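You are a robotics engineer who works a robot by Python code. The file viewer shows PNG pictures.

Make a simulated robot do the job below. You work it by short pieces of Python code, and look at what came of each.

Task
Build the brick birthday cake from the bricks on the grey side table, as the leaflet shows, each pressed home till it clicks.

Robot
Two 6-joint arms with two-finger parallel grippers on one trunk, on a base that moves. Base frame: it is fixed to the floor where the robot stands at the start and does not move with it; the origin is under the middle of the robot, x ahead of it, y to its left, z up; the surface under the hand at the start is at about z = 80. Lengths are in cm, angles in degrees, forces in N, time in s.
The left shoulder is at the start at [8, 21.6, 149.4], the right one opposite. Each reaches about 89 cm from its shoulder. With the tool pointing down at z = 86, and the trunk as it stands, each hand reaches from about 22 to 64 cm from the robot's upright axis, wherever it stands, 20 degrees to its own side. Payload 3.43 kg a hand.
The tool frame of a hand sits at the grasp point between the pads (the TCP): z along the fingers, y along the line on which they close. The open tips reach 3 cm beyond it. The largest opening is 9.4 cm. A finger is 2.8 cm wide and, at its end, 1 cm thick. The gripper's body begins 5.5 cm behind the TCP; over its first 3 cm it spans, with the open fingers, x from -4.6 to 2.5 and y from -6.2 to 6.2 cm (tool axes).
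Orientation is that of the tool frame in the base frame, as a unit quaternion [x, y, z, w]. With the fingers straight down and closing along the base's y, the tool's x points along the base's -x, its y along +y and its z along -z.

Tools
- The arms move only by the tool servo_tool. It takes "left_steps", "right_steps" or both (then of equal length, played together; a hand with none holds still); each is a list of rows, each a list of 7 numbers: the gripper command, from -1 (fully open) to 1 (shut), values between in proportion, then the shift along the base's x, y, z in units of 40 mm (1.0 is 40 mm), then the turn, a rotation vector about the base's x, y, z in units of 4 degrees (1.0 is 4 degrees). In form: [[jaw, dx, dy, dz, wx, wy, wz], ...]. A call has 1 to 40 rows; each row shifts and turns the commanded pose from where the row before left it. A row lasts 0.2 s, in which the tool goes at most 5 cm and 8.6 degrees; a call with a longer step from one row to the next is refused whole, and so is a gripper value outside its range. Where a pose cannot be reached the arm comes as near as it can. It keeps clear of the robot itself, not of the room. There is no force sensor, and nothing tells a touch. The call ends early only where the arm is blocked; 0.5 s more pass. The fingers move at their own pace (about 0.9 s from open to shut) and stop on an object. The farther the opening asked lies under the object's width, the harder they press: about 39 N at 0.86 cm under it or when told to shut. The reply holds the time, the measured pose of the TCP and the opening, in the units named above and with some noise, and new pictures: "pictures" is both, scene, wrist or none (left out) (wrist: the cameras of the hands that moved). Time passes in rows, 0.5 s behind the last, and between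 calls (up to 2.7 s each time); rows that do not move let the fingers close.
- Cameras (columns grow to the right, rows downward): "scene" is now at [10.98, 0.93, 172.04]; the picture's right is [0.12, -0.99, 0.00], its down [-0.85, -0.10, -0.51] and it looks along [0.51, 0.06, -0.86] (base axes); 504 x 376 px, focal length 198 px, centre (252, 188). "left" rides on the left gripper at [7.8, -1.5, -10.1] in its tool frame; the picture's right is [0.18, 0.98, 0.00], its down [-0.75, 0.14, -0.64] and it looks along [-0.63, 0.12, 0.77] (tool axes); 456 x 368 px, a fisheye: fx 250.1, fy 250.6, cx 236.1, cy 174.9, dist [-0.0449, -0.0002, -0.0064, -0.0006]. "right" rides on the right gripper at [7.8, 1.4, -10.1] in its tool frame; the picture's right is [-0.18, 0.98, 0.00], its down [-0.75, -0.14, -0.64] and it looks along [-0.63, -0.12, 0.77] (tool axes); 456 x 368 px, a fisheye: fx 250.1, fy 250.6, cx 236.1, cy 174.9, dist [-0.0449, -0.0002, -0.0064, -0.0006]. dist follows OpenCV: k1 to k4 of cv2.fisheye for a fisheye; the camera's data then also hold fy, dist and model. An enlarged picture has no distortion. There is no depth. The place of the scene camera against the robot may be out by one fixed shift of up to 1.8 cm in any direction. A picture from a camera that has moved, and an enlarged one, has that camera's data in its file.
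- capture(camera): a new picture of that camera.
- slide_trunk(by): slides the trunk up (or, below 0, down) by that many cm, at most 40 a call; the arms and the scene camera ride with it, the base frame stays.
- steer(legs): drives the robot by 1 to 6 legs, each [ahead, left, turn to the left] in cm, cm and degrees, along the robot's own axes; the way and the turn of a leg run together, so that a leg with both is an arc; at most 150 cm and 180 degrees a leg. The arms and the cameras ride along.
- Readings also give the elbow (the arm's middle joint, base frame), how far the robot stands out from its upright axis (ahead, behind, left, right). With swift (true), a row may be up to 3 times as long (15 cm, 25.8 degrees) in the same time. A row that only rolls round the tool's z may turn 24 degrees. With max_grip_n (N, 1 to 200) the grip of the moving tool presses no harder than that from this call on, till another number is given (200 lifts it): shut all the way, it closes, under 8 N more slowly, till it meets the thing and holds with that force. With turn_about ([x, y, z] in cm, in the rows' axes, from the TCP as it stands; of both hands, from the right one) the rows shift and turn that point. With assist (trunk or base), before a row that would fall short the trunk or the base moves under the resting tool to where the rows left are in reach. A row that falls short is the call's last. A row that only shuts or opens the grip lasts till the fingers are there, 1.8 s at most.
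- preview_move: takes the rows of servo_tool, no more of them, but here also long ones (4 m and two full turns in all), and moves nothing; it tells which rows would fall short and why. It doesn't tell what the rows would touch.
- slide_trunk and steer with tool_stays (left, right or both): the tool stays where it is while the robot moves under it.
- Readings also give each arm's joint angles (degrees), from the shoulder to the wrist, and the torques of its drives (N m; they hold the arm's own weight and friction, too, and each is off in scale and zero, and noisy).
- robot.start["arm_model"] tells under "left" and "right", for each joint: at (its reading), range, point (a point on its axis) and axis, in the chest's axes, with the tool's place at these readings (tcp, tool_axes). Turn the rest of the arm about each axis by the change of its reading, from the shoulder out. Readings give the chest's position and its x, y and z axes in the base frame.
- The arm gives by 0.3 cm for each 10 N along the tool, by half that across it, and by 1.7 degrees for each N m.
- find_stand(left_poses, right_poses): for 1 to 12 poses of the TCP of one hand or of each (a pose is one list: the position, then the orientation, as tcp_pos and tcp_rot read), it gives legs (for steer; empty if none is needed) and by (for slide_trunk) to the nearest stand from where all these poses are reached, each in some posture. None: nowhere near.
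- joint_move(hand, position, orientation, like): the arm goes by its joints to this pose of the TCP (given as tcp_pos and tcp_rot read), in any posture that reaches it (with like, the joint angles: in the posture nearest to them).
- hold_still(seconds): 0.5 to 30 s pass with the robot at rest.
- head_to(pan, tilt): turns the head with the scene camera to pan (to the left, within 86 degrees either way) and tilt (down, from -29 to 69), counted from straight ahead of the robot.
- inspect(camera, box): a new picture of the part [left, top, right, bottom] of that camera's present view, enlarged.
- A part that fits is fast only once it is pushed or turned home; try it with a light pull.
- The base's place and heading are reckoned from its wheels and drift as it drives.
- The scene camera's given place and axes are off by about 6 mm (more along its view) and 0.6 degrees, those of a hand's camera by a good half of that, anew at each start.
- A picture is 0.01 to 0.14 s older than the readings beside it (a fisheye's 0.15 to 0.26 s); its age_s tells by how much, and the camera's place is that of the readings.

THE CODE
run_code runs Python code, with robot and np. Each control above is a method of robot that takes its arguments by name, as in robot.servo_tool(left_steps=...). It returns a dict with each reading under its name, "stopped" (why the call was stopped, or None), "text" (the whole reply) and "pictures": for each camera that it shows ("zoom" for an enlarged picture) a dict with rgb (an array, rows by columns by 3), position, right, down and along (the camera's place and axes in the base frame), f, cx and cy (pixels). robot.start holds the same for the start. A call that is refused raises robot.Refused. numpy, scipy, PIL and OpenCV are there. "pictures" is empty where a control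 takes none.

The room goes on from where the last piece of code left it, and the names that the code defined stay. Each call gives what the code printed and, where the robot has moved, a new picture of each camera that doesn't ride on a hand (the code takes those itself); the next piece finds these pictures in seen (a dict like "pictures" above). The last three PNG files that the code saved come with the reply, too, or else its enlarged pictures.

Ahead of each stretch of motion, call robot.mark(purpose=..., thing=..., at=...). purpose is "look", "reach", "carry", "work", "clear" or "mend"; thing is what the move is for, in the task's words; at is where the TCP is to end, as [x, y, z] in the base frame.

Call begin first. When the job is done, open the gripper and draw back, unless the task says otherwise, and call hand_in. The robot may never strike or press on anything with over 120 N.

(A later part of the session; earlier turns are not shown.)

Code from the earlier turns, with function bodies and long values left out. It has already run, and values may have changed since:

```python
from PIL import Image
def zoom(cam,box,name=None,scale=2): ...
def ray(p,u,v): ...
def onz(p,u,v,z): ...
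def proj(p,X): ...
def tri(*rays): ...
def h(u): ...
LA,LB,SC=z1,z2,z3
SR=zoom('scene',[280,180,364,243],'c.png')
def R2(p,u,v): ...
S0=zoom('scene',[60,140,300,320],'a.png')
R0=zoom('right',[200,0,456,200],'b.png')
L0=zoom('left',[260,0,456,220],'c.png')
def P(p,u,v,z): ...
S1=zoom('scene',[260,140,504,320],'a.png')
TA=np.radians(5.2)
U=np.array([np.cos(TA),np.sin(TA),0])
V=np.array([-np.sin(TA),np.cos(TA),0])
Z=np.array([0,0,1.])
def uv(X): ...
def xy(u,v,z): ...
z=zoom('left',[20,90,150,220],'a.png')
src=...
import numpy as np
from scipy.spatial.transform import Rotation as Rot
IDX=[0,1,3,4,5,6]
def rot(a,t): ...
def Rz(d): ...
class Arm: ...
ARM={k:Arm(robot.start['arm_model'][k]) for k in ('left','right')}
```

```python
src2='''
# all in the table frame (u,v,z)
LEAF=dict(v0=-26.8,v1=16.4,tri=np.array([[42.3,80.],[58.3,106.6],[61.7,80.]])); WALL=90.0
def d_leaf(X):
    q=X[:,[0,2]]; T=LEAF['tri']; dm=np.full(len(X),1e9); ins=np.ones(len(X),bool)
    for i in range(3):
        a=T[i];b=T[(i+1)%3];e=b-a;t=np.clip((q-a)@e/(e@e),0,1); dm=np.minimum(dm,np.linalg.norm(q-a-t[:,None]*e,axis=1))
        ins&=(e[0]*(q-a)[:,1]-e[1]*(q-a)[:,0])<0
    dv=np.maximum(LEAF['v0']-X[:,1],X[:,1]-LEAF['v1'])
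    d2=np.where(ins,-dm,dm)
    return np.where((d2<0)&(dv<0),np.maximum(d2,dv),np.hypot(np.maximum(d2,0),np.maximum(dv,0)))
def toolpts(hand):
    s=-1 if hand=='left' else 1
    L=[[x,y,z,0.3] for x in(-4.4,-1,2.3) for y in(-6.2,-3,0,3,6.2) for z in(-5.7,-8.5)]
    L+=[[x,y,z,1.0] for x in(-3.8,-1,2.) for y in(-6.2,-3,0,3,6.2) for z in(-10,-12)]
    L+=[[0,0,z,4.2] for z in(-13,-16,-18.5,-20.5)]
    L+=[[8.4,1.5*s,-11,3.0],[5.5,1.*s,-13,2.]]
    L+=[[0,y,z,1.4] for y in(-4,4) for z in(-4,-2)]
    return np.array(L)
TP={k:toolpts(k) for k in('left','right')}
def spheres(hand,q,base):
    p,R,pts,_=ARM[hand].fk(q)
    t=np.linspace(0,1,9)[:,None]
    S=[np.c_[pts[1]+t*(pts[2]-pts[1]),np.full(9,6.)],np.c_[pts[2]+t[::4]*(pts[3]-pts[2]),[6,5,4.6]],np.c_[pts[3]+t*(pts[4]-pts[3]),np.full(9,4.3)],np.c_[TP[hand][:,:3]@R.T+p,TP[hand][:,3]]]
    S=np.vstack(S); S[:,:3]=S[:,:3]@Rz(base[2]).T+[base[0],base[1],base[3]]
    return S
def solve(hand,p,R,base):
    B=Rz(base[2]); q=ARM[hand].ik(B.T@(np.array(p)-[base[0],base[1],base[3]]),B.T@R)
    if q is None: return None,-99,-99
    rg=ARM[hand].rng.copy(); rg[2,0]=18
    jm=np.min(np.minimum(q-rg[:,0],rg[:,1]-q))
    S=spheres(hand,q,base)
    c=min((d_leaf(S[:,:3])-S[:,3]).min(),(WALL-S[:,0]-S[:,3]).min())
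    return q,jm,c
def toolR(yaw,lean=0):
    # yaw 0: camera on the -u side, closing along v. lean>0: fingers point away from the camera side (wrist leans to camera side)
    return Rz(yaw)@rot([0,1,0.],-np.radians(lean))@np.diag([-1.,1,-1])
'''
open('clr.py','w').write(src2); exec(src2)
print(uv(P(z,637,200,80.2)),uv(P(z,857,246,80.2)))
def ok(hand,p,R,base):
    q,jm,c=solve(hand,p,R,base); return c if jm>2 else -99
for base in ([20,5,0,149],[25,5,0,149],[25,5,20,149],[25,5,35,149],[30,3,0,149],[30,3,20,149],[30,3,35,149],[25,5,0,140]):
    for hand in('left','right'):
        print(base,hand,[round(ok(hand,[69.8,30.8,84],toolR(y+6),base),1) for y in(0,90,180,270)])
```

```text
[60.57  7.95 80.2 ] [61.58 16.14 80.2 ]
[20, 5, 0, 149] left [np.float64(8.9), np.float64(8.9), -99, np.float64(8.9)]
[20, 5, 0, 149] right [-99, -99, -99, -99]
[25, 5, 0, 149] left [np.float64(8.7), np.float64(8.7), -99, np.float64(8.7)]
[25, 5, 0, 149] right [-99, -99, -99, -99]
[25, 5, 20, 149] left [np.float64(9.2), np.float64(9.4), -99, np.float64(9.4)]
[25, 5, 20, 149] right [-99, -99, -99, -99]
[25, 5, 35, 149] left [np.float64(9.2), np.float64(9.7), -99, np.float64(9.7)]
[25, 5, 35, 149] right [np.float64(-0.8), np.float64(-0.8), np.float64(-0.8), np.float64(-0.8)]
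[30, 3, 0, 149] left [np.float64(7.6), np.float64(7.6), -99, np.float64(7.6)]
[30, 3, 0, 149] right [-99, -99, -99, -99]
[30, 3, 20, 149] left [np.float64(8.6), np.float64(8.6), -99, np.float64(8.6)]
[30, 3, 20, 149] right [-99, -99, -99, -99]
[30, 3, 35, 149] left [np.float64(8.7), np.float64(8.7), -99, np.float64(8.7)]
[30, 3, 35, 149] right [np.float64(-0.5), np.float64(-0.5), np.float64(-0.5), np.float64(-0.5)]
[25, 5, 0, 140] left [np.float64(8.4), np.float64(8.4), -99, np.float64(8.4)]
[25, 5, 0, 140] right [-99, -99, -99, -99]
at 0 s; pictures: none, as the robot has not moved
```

```python
parts={'B1':(79.5,2,45),'B2':(83,-15,-3),'B3':(46.2,-36.2,58),'B4?':(67,-20,0),'PA':(83,-33,22),'PB':(74,-33,60),'WR':(60.5,-36.8,22),'WB':(81.5,12.4,15),'PH':(66.3,-.2,90),'WH':(66.7,9.35,100),'OH':(71.5,-10,90),'PL':(55.5,22.9,80),'WL':(50,33.6,12),'OL':(82.2,37.5,96),
'rH':(71.9,1.65,None),'rB':(85.8,-5.7,None),'bH':(77.3,-9.2,None),'bL':(83.4,30.6,None),'fH':(71.7,19.9,None),'fL':(50.5,40,None)}
def best(hand,pt,base,need=1.5):
    u,v,a=pt
    yaws=[a,a+180] if a is not None else range(0,360,30)
    for L in (0,5,10,15,20,25,30,35,40):
        b=(-99,)
        for s in ((1,-1) if L else (1,)):
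            for y in yaws:
                R=toolR(y,L*s); p=np.array([u,v,80.5])-3*R[:,2]
                c=ok(hand,p,R,base)
                if c>b[0]: b=(c,L*s,y)
        if b[0]>need: return '%d/%d(%.0f)'%(b[1],b[2],b[0])
    return '--'
for base in ([22,0,0,150],[28,0,0,150],[28,0,-20,150],[28,-3,-40,150],[33,0,-20,150],[33,-3,-45,150]):
    print(base,{k:best('left',p,base) for k,p in parts.items()})
for base in ([22,0,0,150],[28,0,0,150],[28,0,-20,150]):
    print('R',base,{k:best('right',p,base) for k,p in parts.items()})
```

```text
[22, 0, 0, 150] {'B1': '--', 'B2': '--', 'B3': '--', 'B4?': '--', 'PA': '--', 'PB': '--', 'WR': '--', 'WB': '10/15(2)', 'PH': '--', 'WH': '--', 'OH': '--', 'PL': '5/260(2)', 'WL': '0/12(10)', 'OL': '--', 'rH': '10/120(2)', 'rB': '--', 'bH': '--', 'bL': '15/0(4)', 'fH': '10/270(3)', 'fL': '0/270(17)'}
[28, 0, 0, 150] {'B1': '0/45(2)', 'B2': '--', 'B3': '--', 'B4?': '--', 'PA': '--', 'PB': '--', 'WR': '--', 'WB': '--', 'PH': '--', 'WH': '--', 'OH': '--', 'PL': '5/260(2)', 'WL': '0/12(10)', 'OL': '--', 'rH': '-20/0(3)', 'rB': '--', 'bH': '5/0(3)', 'bL': '0/0(2)', 'fH': '10/270(2)', 'fL': '0/0(15)'}
[28, 0, -20, 150] {'B1': '--', 'B2': '5/-3(3)', 'B3': '-15/58(2)', 'B4?': '15/180(2)', 'PA': '--', 'PB': '--', 'WR': '--', 'WB': '--', 'PH': '--', 'WH': '--', 'OH': '--', 'PL': '5/260(2)', 'WL': '0/12(9)', 'OL': '--', 'rH': '-30/330(3)', 'rB': '--', 'bH': '-5/330(2)', 'bL': '0/0(2)', 'fH': '20/270(2)', 'fL': '0/0(9)'}
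[28, -3, -40, 150] {'B1': '--', 'B2': '0/-3(2)', 'B3': '0/58(4)', 'B4?': '30/180(2)', 'PA': '--', 'PB': '0/60(4)', 'WR': '20/22(3)', 'WB': '--', 'PH': '--', 'WH': '--', 'OH': '--', 'PL': '--', 'WL': '--', 'OL': '--', 'rH': '--', 'rB': '--', 'bH': '-20/300(2)', 'bL': '0/0(2)', 'fH': '-35/30(2)', 'fL': '35/180(2)'}
[33, 0, -20, 150] {'B1': '--', 'B2': '0/-3(2)', 'B3': '-15/58(2)', 'B4?': '20/180(2)', 'PA': '--', 'PB': '--', 'WR': '--', 'WB': '--', 'PH': '--', 'WH': '--', 'OH': '--', 'PL': '5/260(2)', 'WL': '0/192(6)', 'OL': '--', 'rH': '-35/330(2)', 'rB': '--', 'bH': '-10/330(3)', 'bL': '0/0(2)', 'fH': '-25/120(2)', 'fL': '0/0(6)'}
[33, -3, -45, 150] {'B1': '--', 'B2': '--', 'B3': '0/58(4)', 'B4?': '-35/0(2)', 'PA': '10/22(2)', 'PB': '0/60(3)', 'WR': '-25/202(2)', 'WB': '--', 'PH': '--', 'WH': '--', 'OH': '--', 'PL': '--', 'WL': '--', 'OL': '--', 'rH': '--', 'rB': '--', 'bH': '25/120(2)', 'bL': '0/0(2)', 'fH': '--', 'fL': '--'}
R [22, 0, 0, 150] {'B1': '15/45(2)', 'B2': '10/-3(3)', 'B3': '0/58(4)', 'B4?': '--', 'PA': '15/22(3)', 'PB': '15/60(2)', 'WR': '0/202(2)', 'WB': '--', 'PH': '--', 'WH': '--', 'OH': '--', 'PL': '--', 'WL': '--', 'OL': '--', 'rH': '-5/30(2)', 'rB': '--', 'bH': '0/0(2)', 'bL': '--', 'fH': '--', 'fL': '--'}
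R [28, 0, 0, 150] {'B1': '0/45(2)', 'B2': '0/-3(2)', 'B3': '0/58(4)', 'B4?': '--', 'PA': '--', 'PB': '20/60(2)', 'WR': '0/202(2)', 'WB': '--', 'PH': '--', 'WH': '--', 'OH': '--', 'PL': '--', 'WL': '--', 'OL': '--', 'rH': '-15/30(3)', 'rB': '--', 'bH': '-10/0(2)', 'bL': '--', 'fH': '--', 'fL': '--'}
R [28, 0, -20, 150] {'B1': '--', 'B2': '15/-3(3)', 'B3': '0/58(4)', 'B4?': '--', 'PA': '25/22(3)', 'PB': '10/60(2)', 'WR': '0/202(2)', 'WB': '--', 'PH': '--', 'WH': '--', 'OH': '--', 'PL': '--', 'WL': '--', 'OL': '--', 'rH': '-5/300(2)', 'rB': '--', 'bH': '5/60(2)', 'bL': '--', 'fH': '--', 'fL': '--'}
at 0 s; pictures: none, as the robot has not moved
```

```python
def onplane(p,u,v,n,c):
    o,d=ray(p,u,v); n=np.array(n,float); return o+d*(c-o@n)/(d@n)
print('strut',uv(onplane(z,h(575),h(0),V,7.95)),uv(onplane(LA,h(553),h(575),V,7.95)))
print('baseboard',uv(P(S1,940,318,0)),uv(P(S1,1000,319,0)))
w1=zoom('right',[130,0,456,60],'a.png')
w2=zoom('left',[90,85,190,185],'b.png')
w3=zoom('left',[280,110,380,210],'c.png')
for w in (w1,w2,w3): print(w['f'],w['cx'],w['cy'])
```

```text
strut [53.98  7.95 80.05] [52.83  7.95 79.71]
baseboard [  89.22 -217.8     0.  ] [  89.31 -231.2     0.  ]
167.0 97.7 357.8
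855.8 615.9 397.0
901.1 -160.4 293.1
at 0 s; pictures: a.png, b.png, c.png
```

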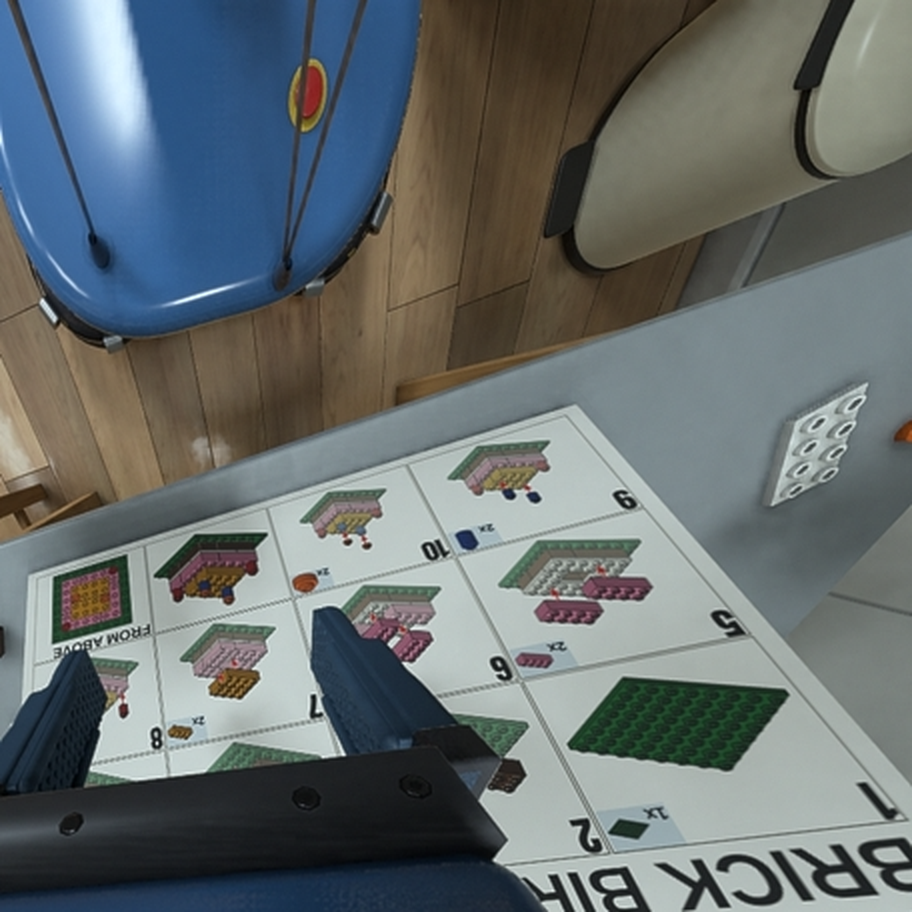

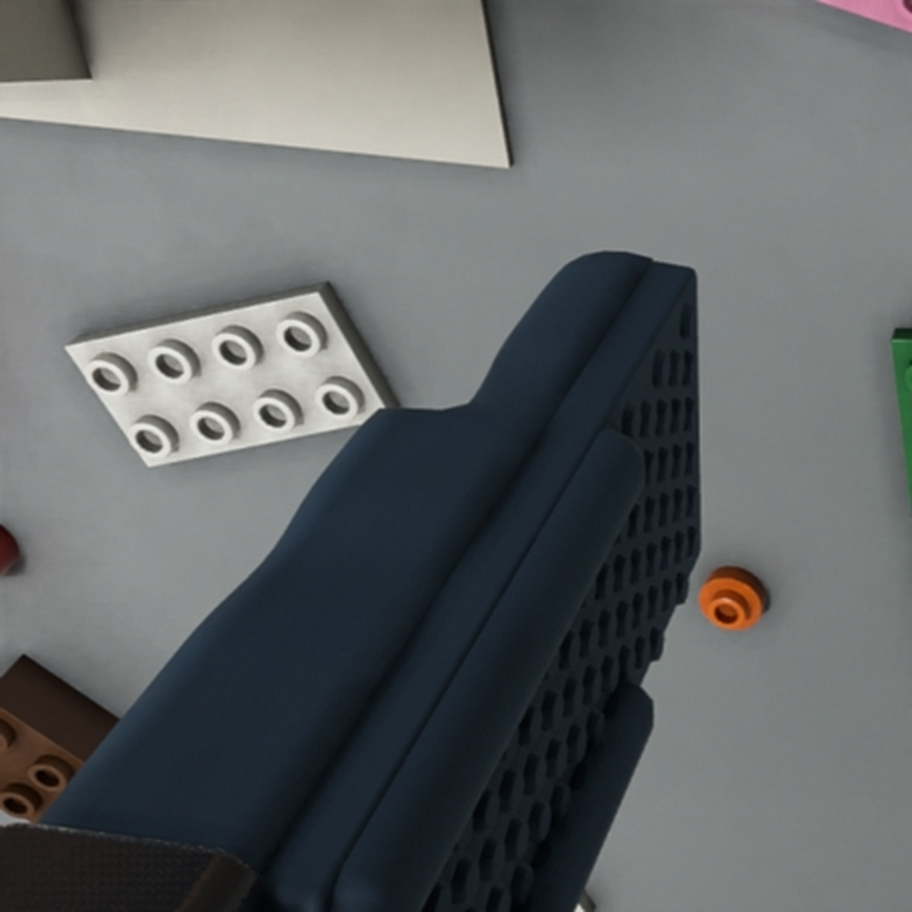

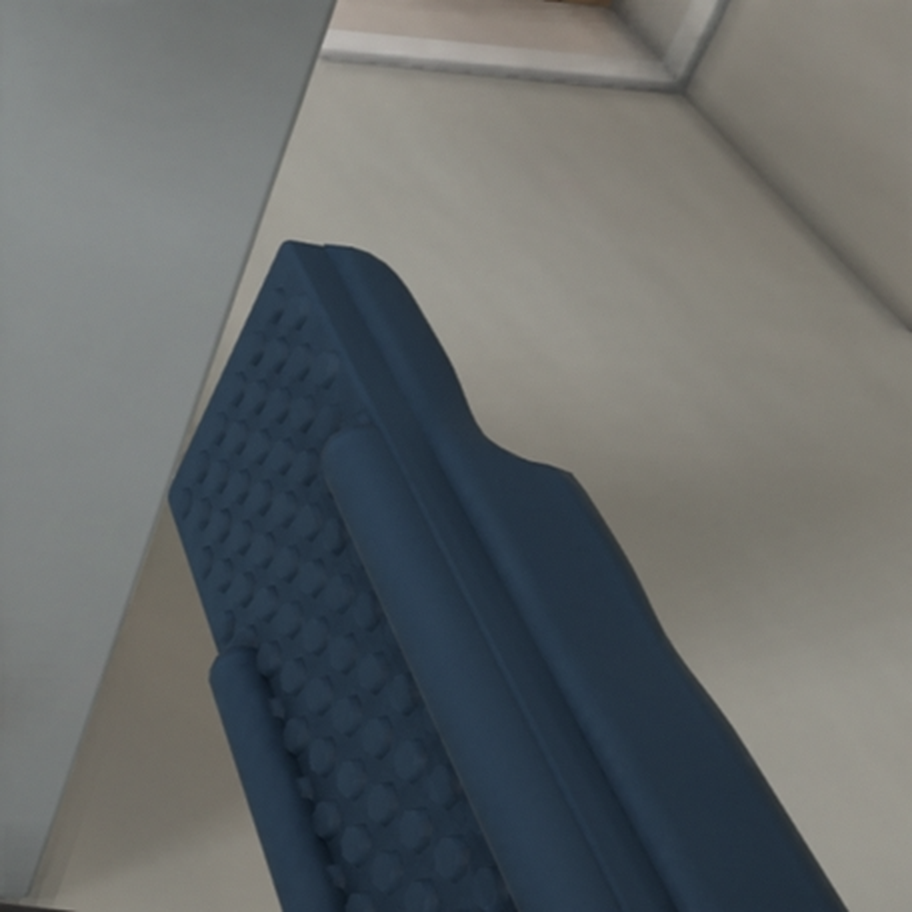

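```python
print('support back edge',uv(onplane(z,h(445),h(208),V,7.95)))
st=robot.start
def pose(r,hand): return np.array(r[hand+'_tcp_pos']),Rot.from_quat(r[hand+'_tcp_rot']).as_matrix()
p0,R0_=pose(st,'left')
def tl(X): return R0_.T@(X-p0)
ny=R0_[:,1]
for nm,w,a,s in [('tip cam side',w2,(696,270),-1),('tip far side',w2,(700,548),-1),('rib',w2,(625,432),-1),('tip cam side',w3,(287,241),1),('tip far',w3,(168,493),1),('rib',w3,(335,435),1)]:
    print(nm,tl(onplane(w,h(a[0]),h(a[1]),ny,p0@ny+s*4.7)))
for nm,w,a in [('outer tip',w2,(580,256)),('step0',w2,(470,405)),('step1',w2,(378,410)),('step2',w2,(270,555)),('top',w2,(45,820)),('outer tip',w3,(385,262)),('step0',w3,(485,437)),('step1',w3,(572,473)),('s2',w3,(668,640))]:
    print(nm,tl(onplane(w,h(a[0]),h(a[1]),R0_[:,0],p0@R0_[:,0]+1.3)))
print([P(w1,a,0,28) for a in (0,150,300)])
for zz in (0,8,10): print(uv(P(w3,683,88,zz)),uv(P(w3,330,55,zz)),uv(P(w3,667,57,zz)))
# corner line of the walls: two cameras
o1,d1=R2(L0,316,706);_,d2=R2(L0,512,910); n1=np.cross(d1,d2)
o2,e1=R2(S0,363,265);_,e2=R2(S0,95,0); n2=np.cross(e1,e2)
o3,f1=R2(w1,835,595);_,f2=R2(w1,910,612); n3=np.cross(f1,f2)
for zz in(20,60):
    A=np.array([n1,n2,[0,0,1]]);print(uv(np.linalg.solve(A,[n1@o1,n2@o2,zz])))
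    A=np.array([n1,n3,[0,0,1]]);print(uv(np.linalg.solve(A,[n1@o1,n3@o3,zz])))
```

```text
support back edge [57.95  7.95 89.39]
tip cam side [ 1.88 -4.7   2.6 ]
tip far side [-0.67 -4.7   2.61]
rib [ 1.58 -4.7   0.54]
tip cam side [1.59 4.7  3.19]
tip far [-1.14  4.7   3.27]
rib [1.12 4.7  1.06]
outer tip [ 1.3  -5.91  3.7 ]
step0 [ 1.3  -5.92  1.03]
step1 [ 1.3  -6.45  0.77]
step2 [ 1.3  -6.4  -1.11]
top [ 1.3  -6.45 -3.62]
outer tip [1.3  5.87 3.72]
step0 [1.3  5.83 1.08]
step1 [1.3  6.42 0.76]
s2 [ 1.3   6.33 -1.14]
[array([ -4.89, -20.77,  28.  ]), array([-1.67, -3.55, 28.  ]), array([ 1.54, 13.66, 28.  ])]
[ 93.53 103.28   0.  ] [93.5 78.5  0. ] [ 91.5  101.21   0.  ]
[90.35 98.25  8.  ] [90.32 75.17  8.  ] [88.46 96.32  8.  ]
[89.56 96.99 10.  ] [89.53 74.34 10.  ] [87.7 95.1 10. ]
[ 93.54 103.33  20.  ]
[ 94.64 105.03  20.  ]
[ 95.29 105.3   60.  ]
[89.05 95.66 60.  ]
at 0 s; pictures: none, as the robot has not moved
```

```python
STATE={'r':robot.start,'jaw':{'left':-1.,'right':-1.}}
def upd(r):
    STATE['r']=r; return r
def cur(hand='left'): return pose(STATE['r'],hand)
def show(r,hand='left'):
    p,R=pose(r,hand)
    print('t',r['time'],'stop',r['stopped'],'| tcp',p,'gap',r[hand+'_finger_gap'],'q',np.array(r[hand+'_joint angles'])[IDX],'chest',r['chest position'],'base',r['robot x, y, heading'])
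from scipy.spatial.transform import Slerp
def path_rows(poses,jaws,vmax=3.5,wmax=7.0,blend=True,nmin=2):
    # poses: list of (p,R); smooth path through them with eased ends
    Ps=np.array([p for p,R in poses]); Rs=Rot.from_matrix([R for p,R in poses])
    seg=[max(np.linalg.norm(Ps[i+1]-Ps[i])/vmax,np.degrees((Rs[i+1]*Rs[i].inv()).magnitude())/wmax,1e-3) for i in range(len(Ps)-1)]
    s=np.r_[0,np.cumsum(seg)]; T=s[-1]
    n=max(nmin,int(np.ceil(T+1.0)))
    w=np.minimum(1,np.minimum(np.arange(n)+1,n-np.arange(n))/2.0); t=np.r_[0,np.cumsum(w)]/w.sum()*T; t=np.clip(t,0,T)
    pp=np.stack([np.interp(t,s,Ps[:,k]) for k in range(3)],1); rr=Slerp(s,Rs)(t); jj=np.interp(t,s,jaws)
    rows=[[float(jj[i+1])]+list((pp[i+1]-pp[i])/4)+list(np.degrees((rr[i+1]*rr[i].inv()).as_rotvec())/4) for i in range(n)]
    return [[float(x) for x in r] for r in rows],pp,rr
p,R=cur('right')
goal=(np.array([21,-51,102.]),toolR(-66))
rows,pp,rr=path_rows([(p,R),(np.array([36,-24,102.]),toolR(-25)),goal],[-1,-1,-1],vmax=4.2)
print(len(rows),robot.preview_move(right_steps=rows)['text'])
print([ARM['right'].ik(a-np.array([0,0,149.4]),b.as_matrix()) for a,b in zip(pp[::3],rr[::3])])
robot.mark(purpose='look',thing='leaflet',at=list(goal[0]))
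r=upd(robot.servo_tool(right_steps=rows)); show(r,'right'); print(r['text'])
A=zoom('scene',[258,174,324,206],'a.png');B=zoom('scene',[258,194,324,240],'b.png')
```

```text
14 every row is in reach
[array([ -21.44,    9.01,  101.44,    0.01, -110.47,   21.44]), array([ -10.79,   -1.43,  114.55,    0.  , -113.13,   23.15]), array([   8.22,  -10.7 ,  124.4 ,   -0.  , -113.71,   19.06]), array([  33.27,  -13.53,  126.86,   -0.  , -113.34,    9.49]), array([  56.9 ,   -8.19,  122.07,   -0.01, -113.89,    1.36])]
t 3.3 stop None | tcp [ 20.98 -51.2  102.09] gap 9.4 q [  66.5   -2.9  117.     0.3 -114.4   -0.3] chest [-0.05, -0.04, 149.38] base [0.03, 0.18, -0.1]
time: 3.3
left_tcp_pos: [52.31, 35.86, 106.19]
left_tcp_rot: [0.001, 1.0, 0.0, 0.0]
left_finger_gap: 9.41
left_joint angles: [17.8, 20.4, 0.0, 94.4, 0.0, -114.9, -17.8]
left_joint torques: [-0.06, 14.34, 0.18, 6.69, -0.07, 0.04, -0.04]
left_elbow: [23.38, 26.38, 117.1]
right_tcp_pos: [20.98, -51.2, 102.09]
right_tcp_rot: [0.546, 0.838, 0.003, 0.0]
right_finger_gap: 9.4
right_joint angles: [66.5, -2.9, 0.0, 117.0, 0.3, -114.4, -0.3]
right_joint torques: [-0.4, 7.44, -0.3, 6.63, 0.06, -0.11, 0.05]
right_elbow: [8.58, -23.55, 113.29]
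right joints allow a turn about the tool's z of: [170.0, -170.0]
trunk travel left (down, up): [-82.6, 1.4]
robot x, y, heading: [0.03, 0.18, -0.1]
stands out: [57.2, 33.2, 41.9, 56.4]
chest position: [-0.05, -0.04, 149.38]
chest axes: [[1.0, 0.0, -0.0001], [0.0, 1.0, 0.0], [0.0001, 0.0, 1.0]]
head pan, tilt: [6.6, 59.1]
at 3 s; pictures: scene, a.png, b.png
```

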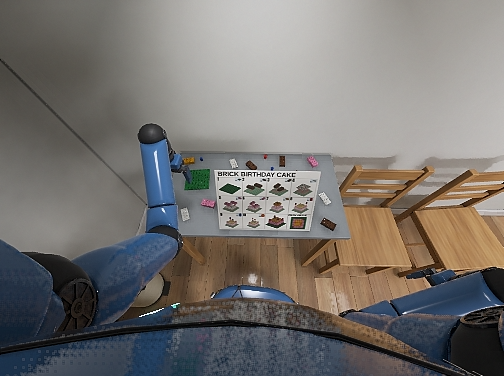

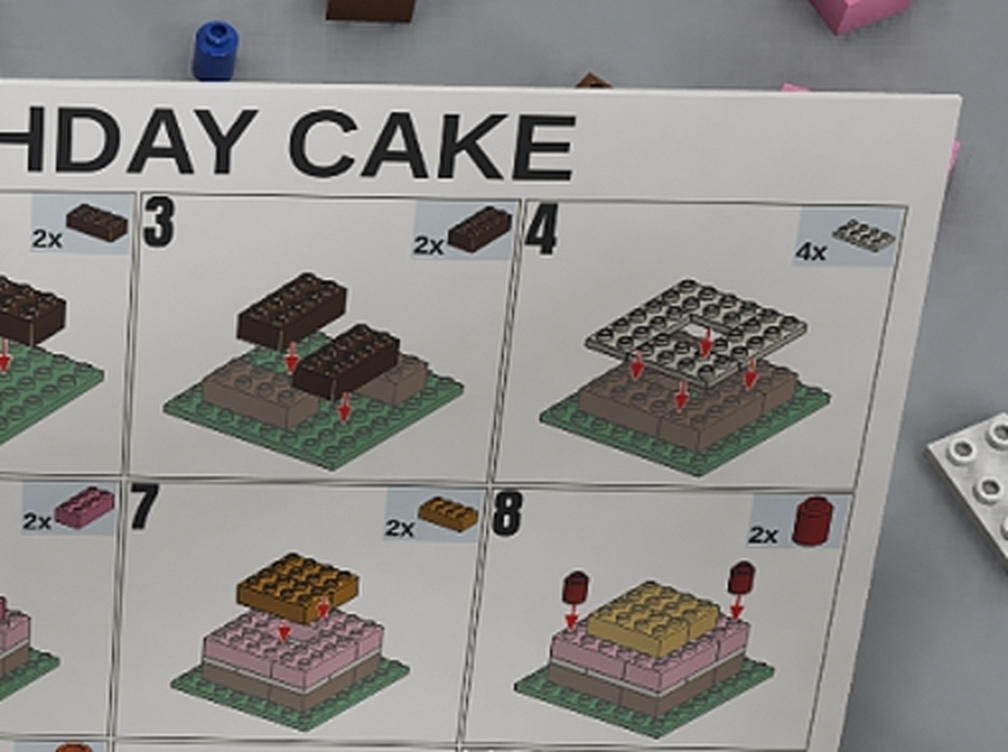

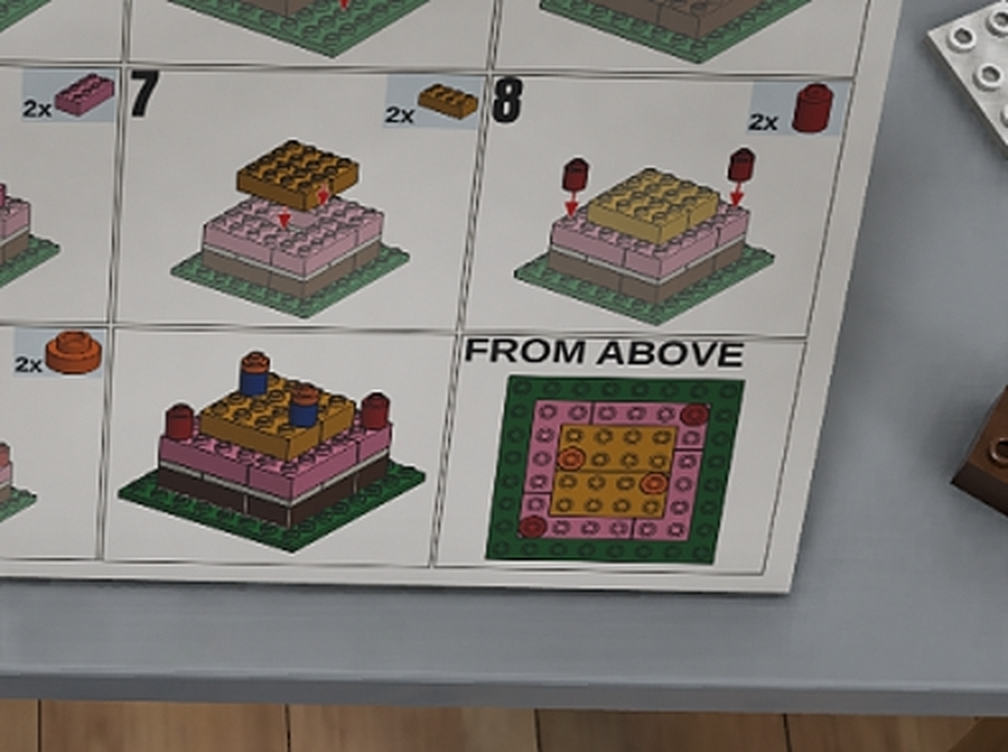

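```python
def zavg(cam,box,n=4):
    zs=[robot.inspect(camera=cam,box=box)['pictures']['zoom'] for i in range(n)]
    z=dict(zs[0]); z['rgb']=np.mean([a['rgb'].astype(float) for a in zs],0).round().astype(np.uint8); return z
def save(z,name,scale=2,gamma=1.0):
    a=z['rgb'] if isinstance(z,dict) else z
    if gamma!=1: a=(255*(a/255.)**gamma).astype(np.uint8)
    im=Image.fromarray(a); im.resize((int(im.width*scale),int(im.height*scale)),Image.LANCZOS).save(name)
save(zavg('scene',[291,180,315,198]),'a.png',2)
save(zavg('scene',[242,180,292,198]),'b.png',2.5,0.7)
save(zavg('scene',[219,198,267,216]),'c.png',2.5)
```

```text
at 3 s; pictures: a.png, b.png, c.png
```

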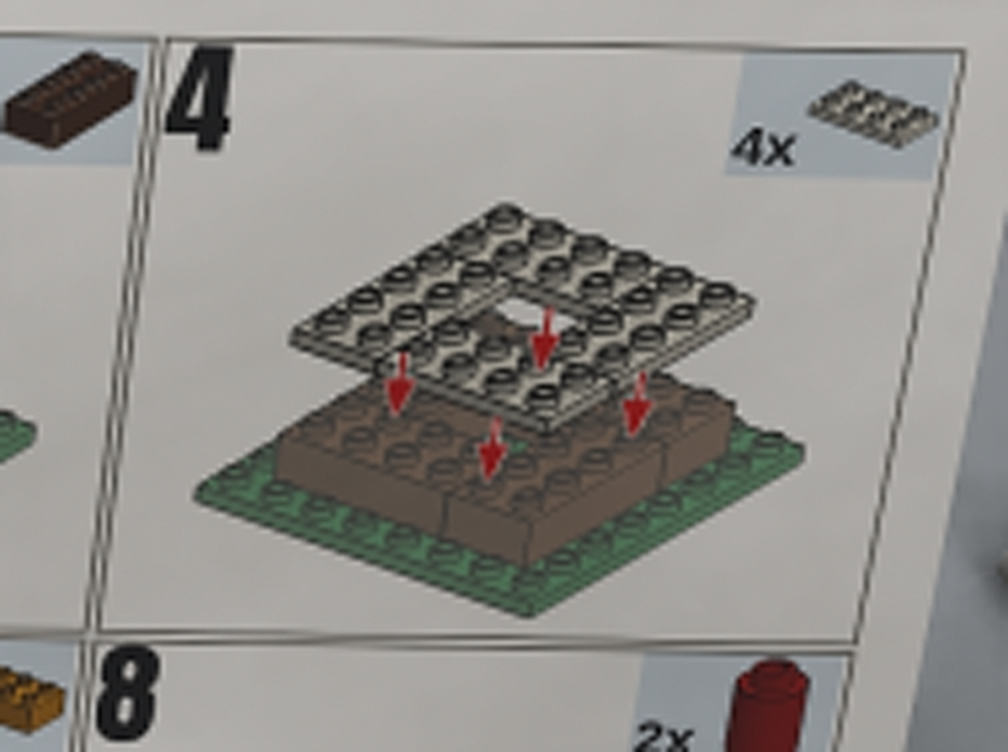

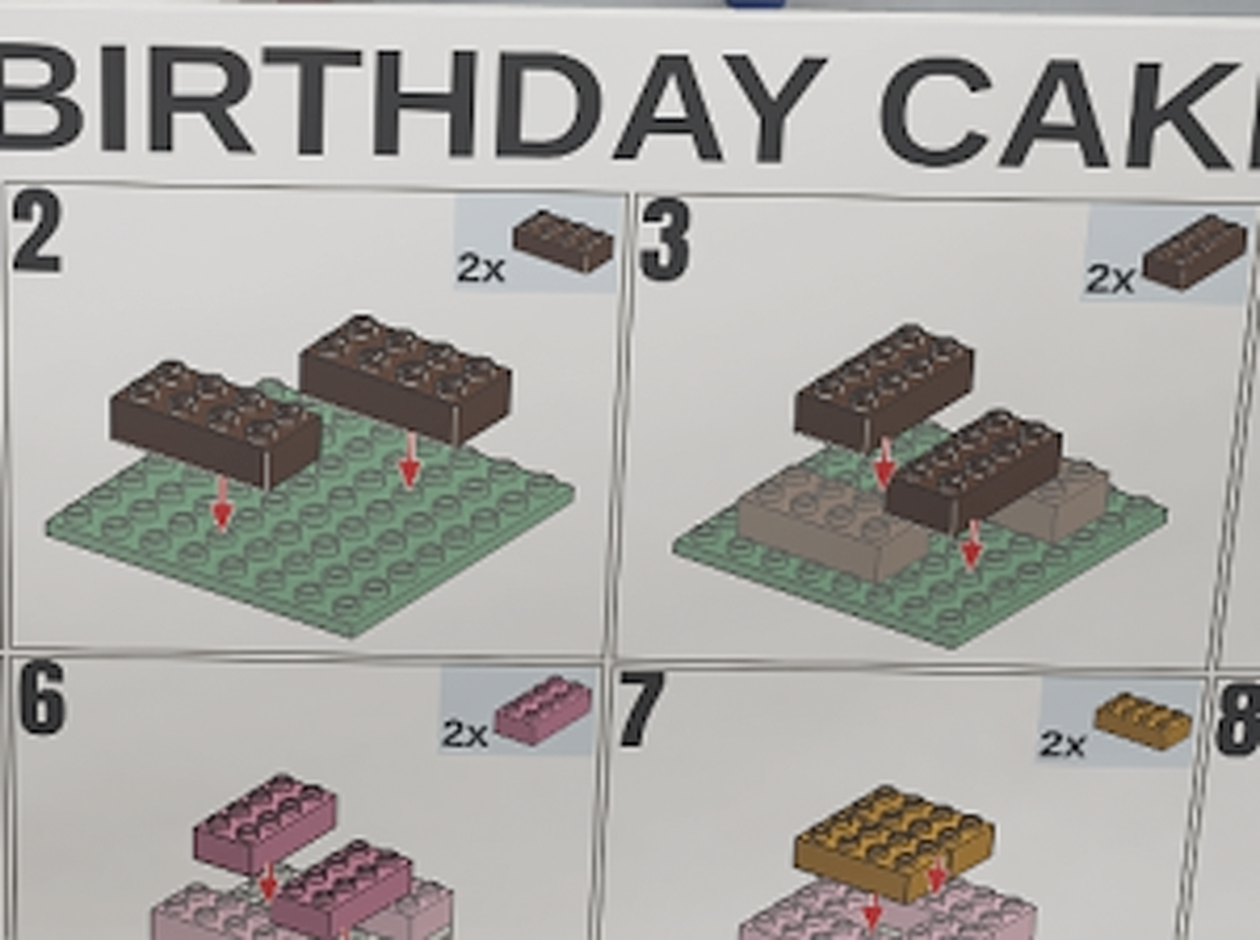

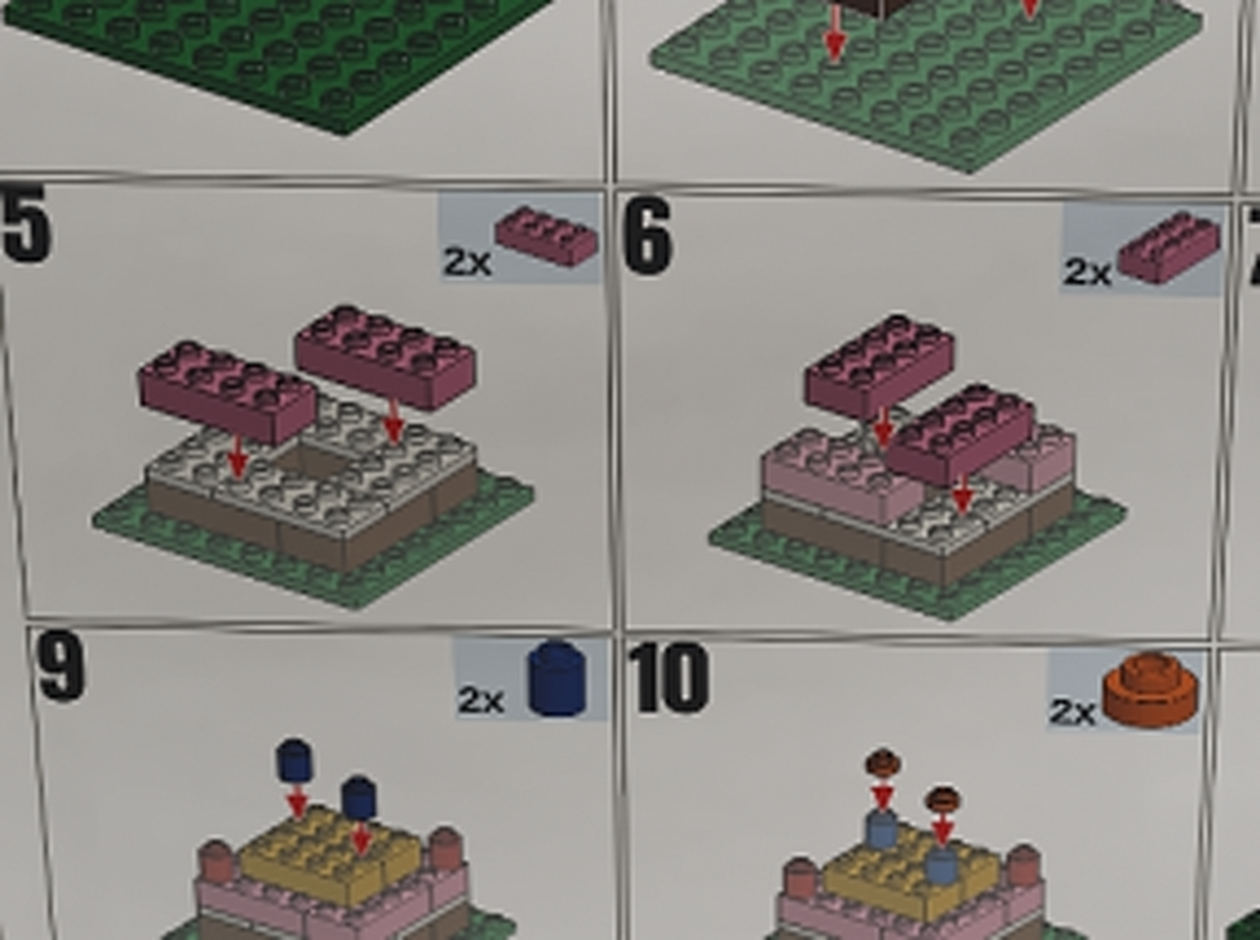

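```python
print({k:repr(v) for k,v in robot.capture(camera='left')['pictures']['left'].items() if k!='rgb'})
np.set_printoptions(precision=3)
ZP=zavg('left',[185,98,273,186]); save(ZP,'a.png',2.2)
ZW=zavg('left',[235,0,315,60]); save(ZW,'b.png',2.2)
ZK=zavg('left',[145,25,215,95]); save(ZK,'c.png',2.2)
for zz in (ZP,ZW,ZK): print({k:v for k,v in zz.items() if k!='rgb'})
```

```text
{'position': 'array([ 44.37,  34.25, 116.32])', 'right': 'array([-0.18,  0.98, -0.  ])', 'down': 'array([0.75, 0.14, 0.64])', 'along': 'array([ 0.63,  0.12, -0.77])', 'f': '250.1', 'cx': '236.1', 'cy': '174.9', 'fy': '250.6', 'dist': 'array([-0.04, -0.  , -0.01, -0.  ])', 'model': "'fisheye'", 'age_s': '0.187'}
{'position': array([ 44.37,  34.25, 116.32]), 'right': array([-0.184,  0.983, -0.   ]), 'down': array([0.754, 0.141, 0.642]), 'along': array([ 0.631,  0.118, -0.767]), 'f': 1233.1, 'cx': 265.5, 'cy': 399.8, 'age_s': 0.187}
{'position': array([ 44.37,  34.25, 116.32]), 'right': array([-0.184,  0.983, -0.   ]), 'down': array([0.754, 0.141, 0.642]), 'along': array([ 0.631,  0.118, -0.767]), 'f': 1083.9, 'cx': 5.7, 'cy': 996.3, 'age_s': 0.187}
{'position': array([ 44.37,  34.25, 116.32]), 'right': array([-0.184,  0.983, -0.   ]), 'down': array([0.754, 0.141, 0.642]), 'along': array([ 0.631,  0.118, -0.767]), 'f': 1104.0, 'cx': 527.0, 'cy': 823.0, 'age_s': 0.187}
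at 3 s; pictures: a.png, b.png, c.png
```

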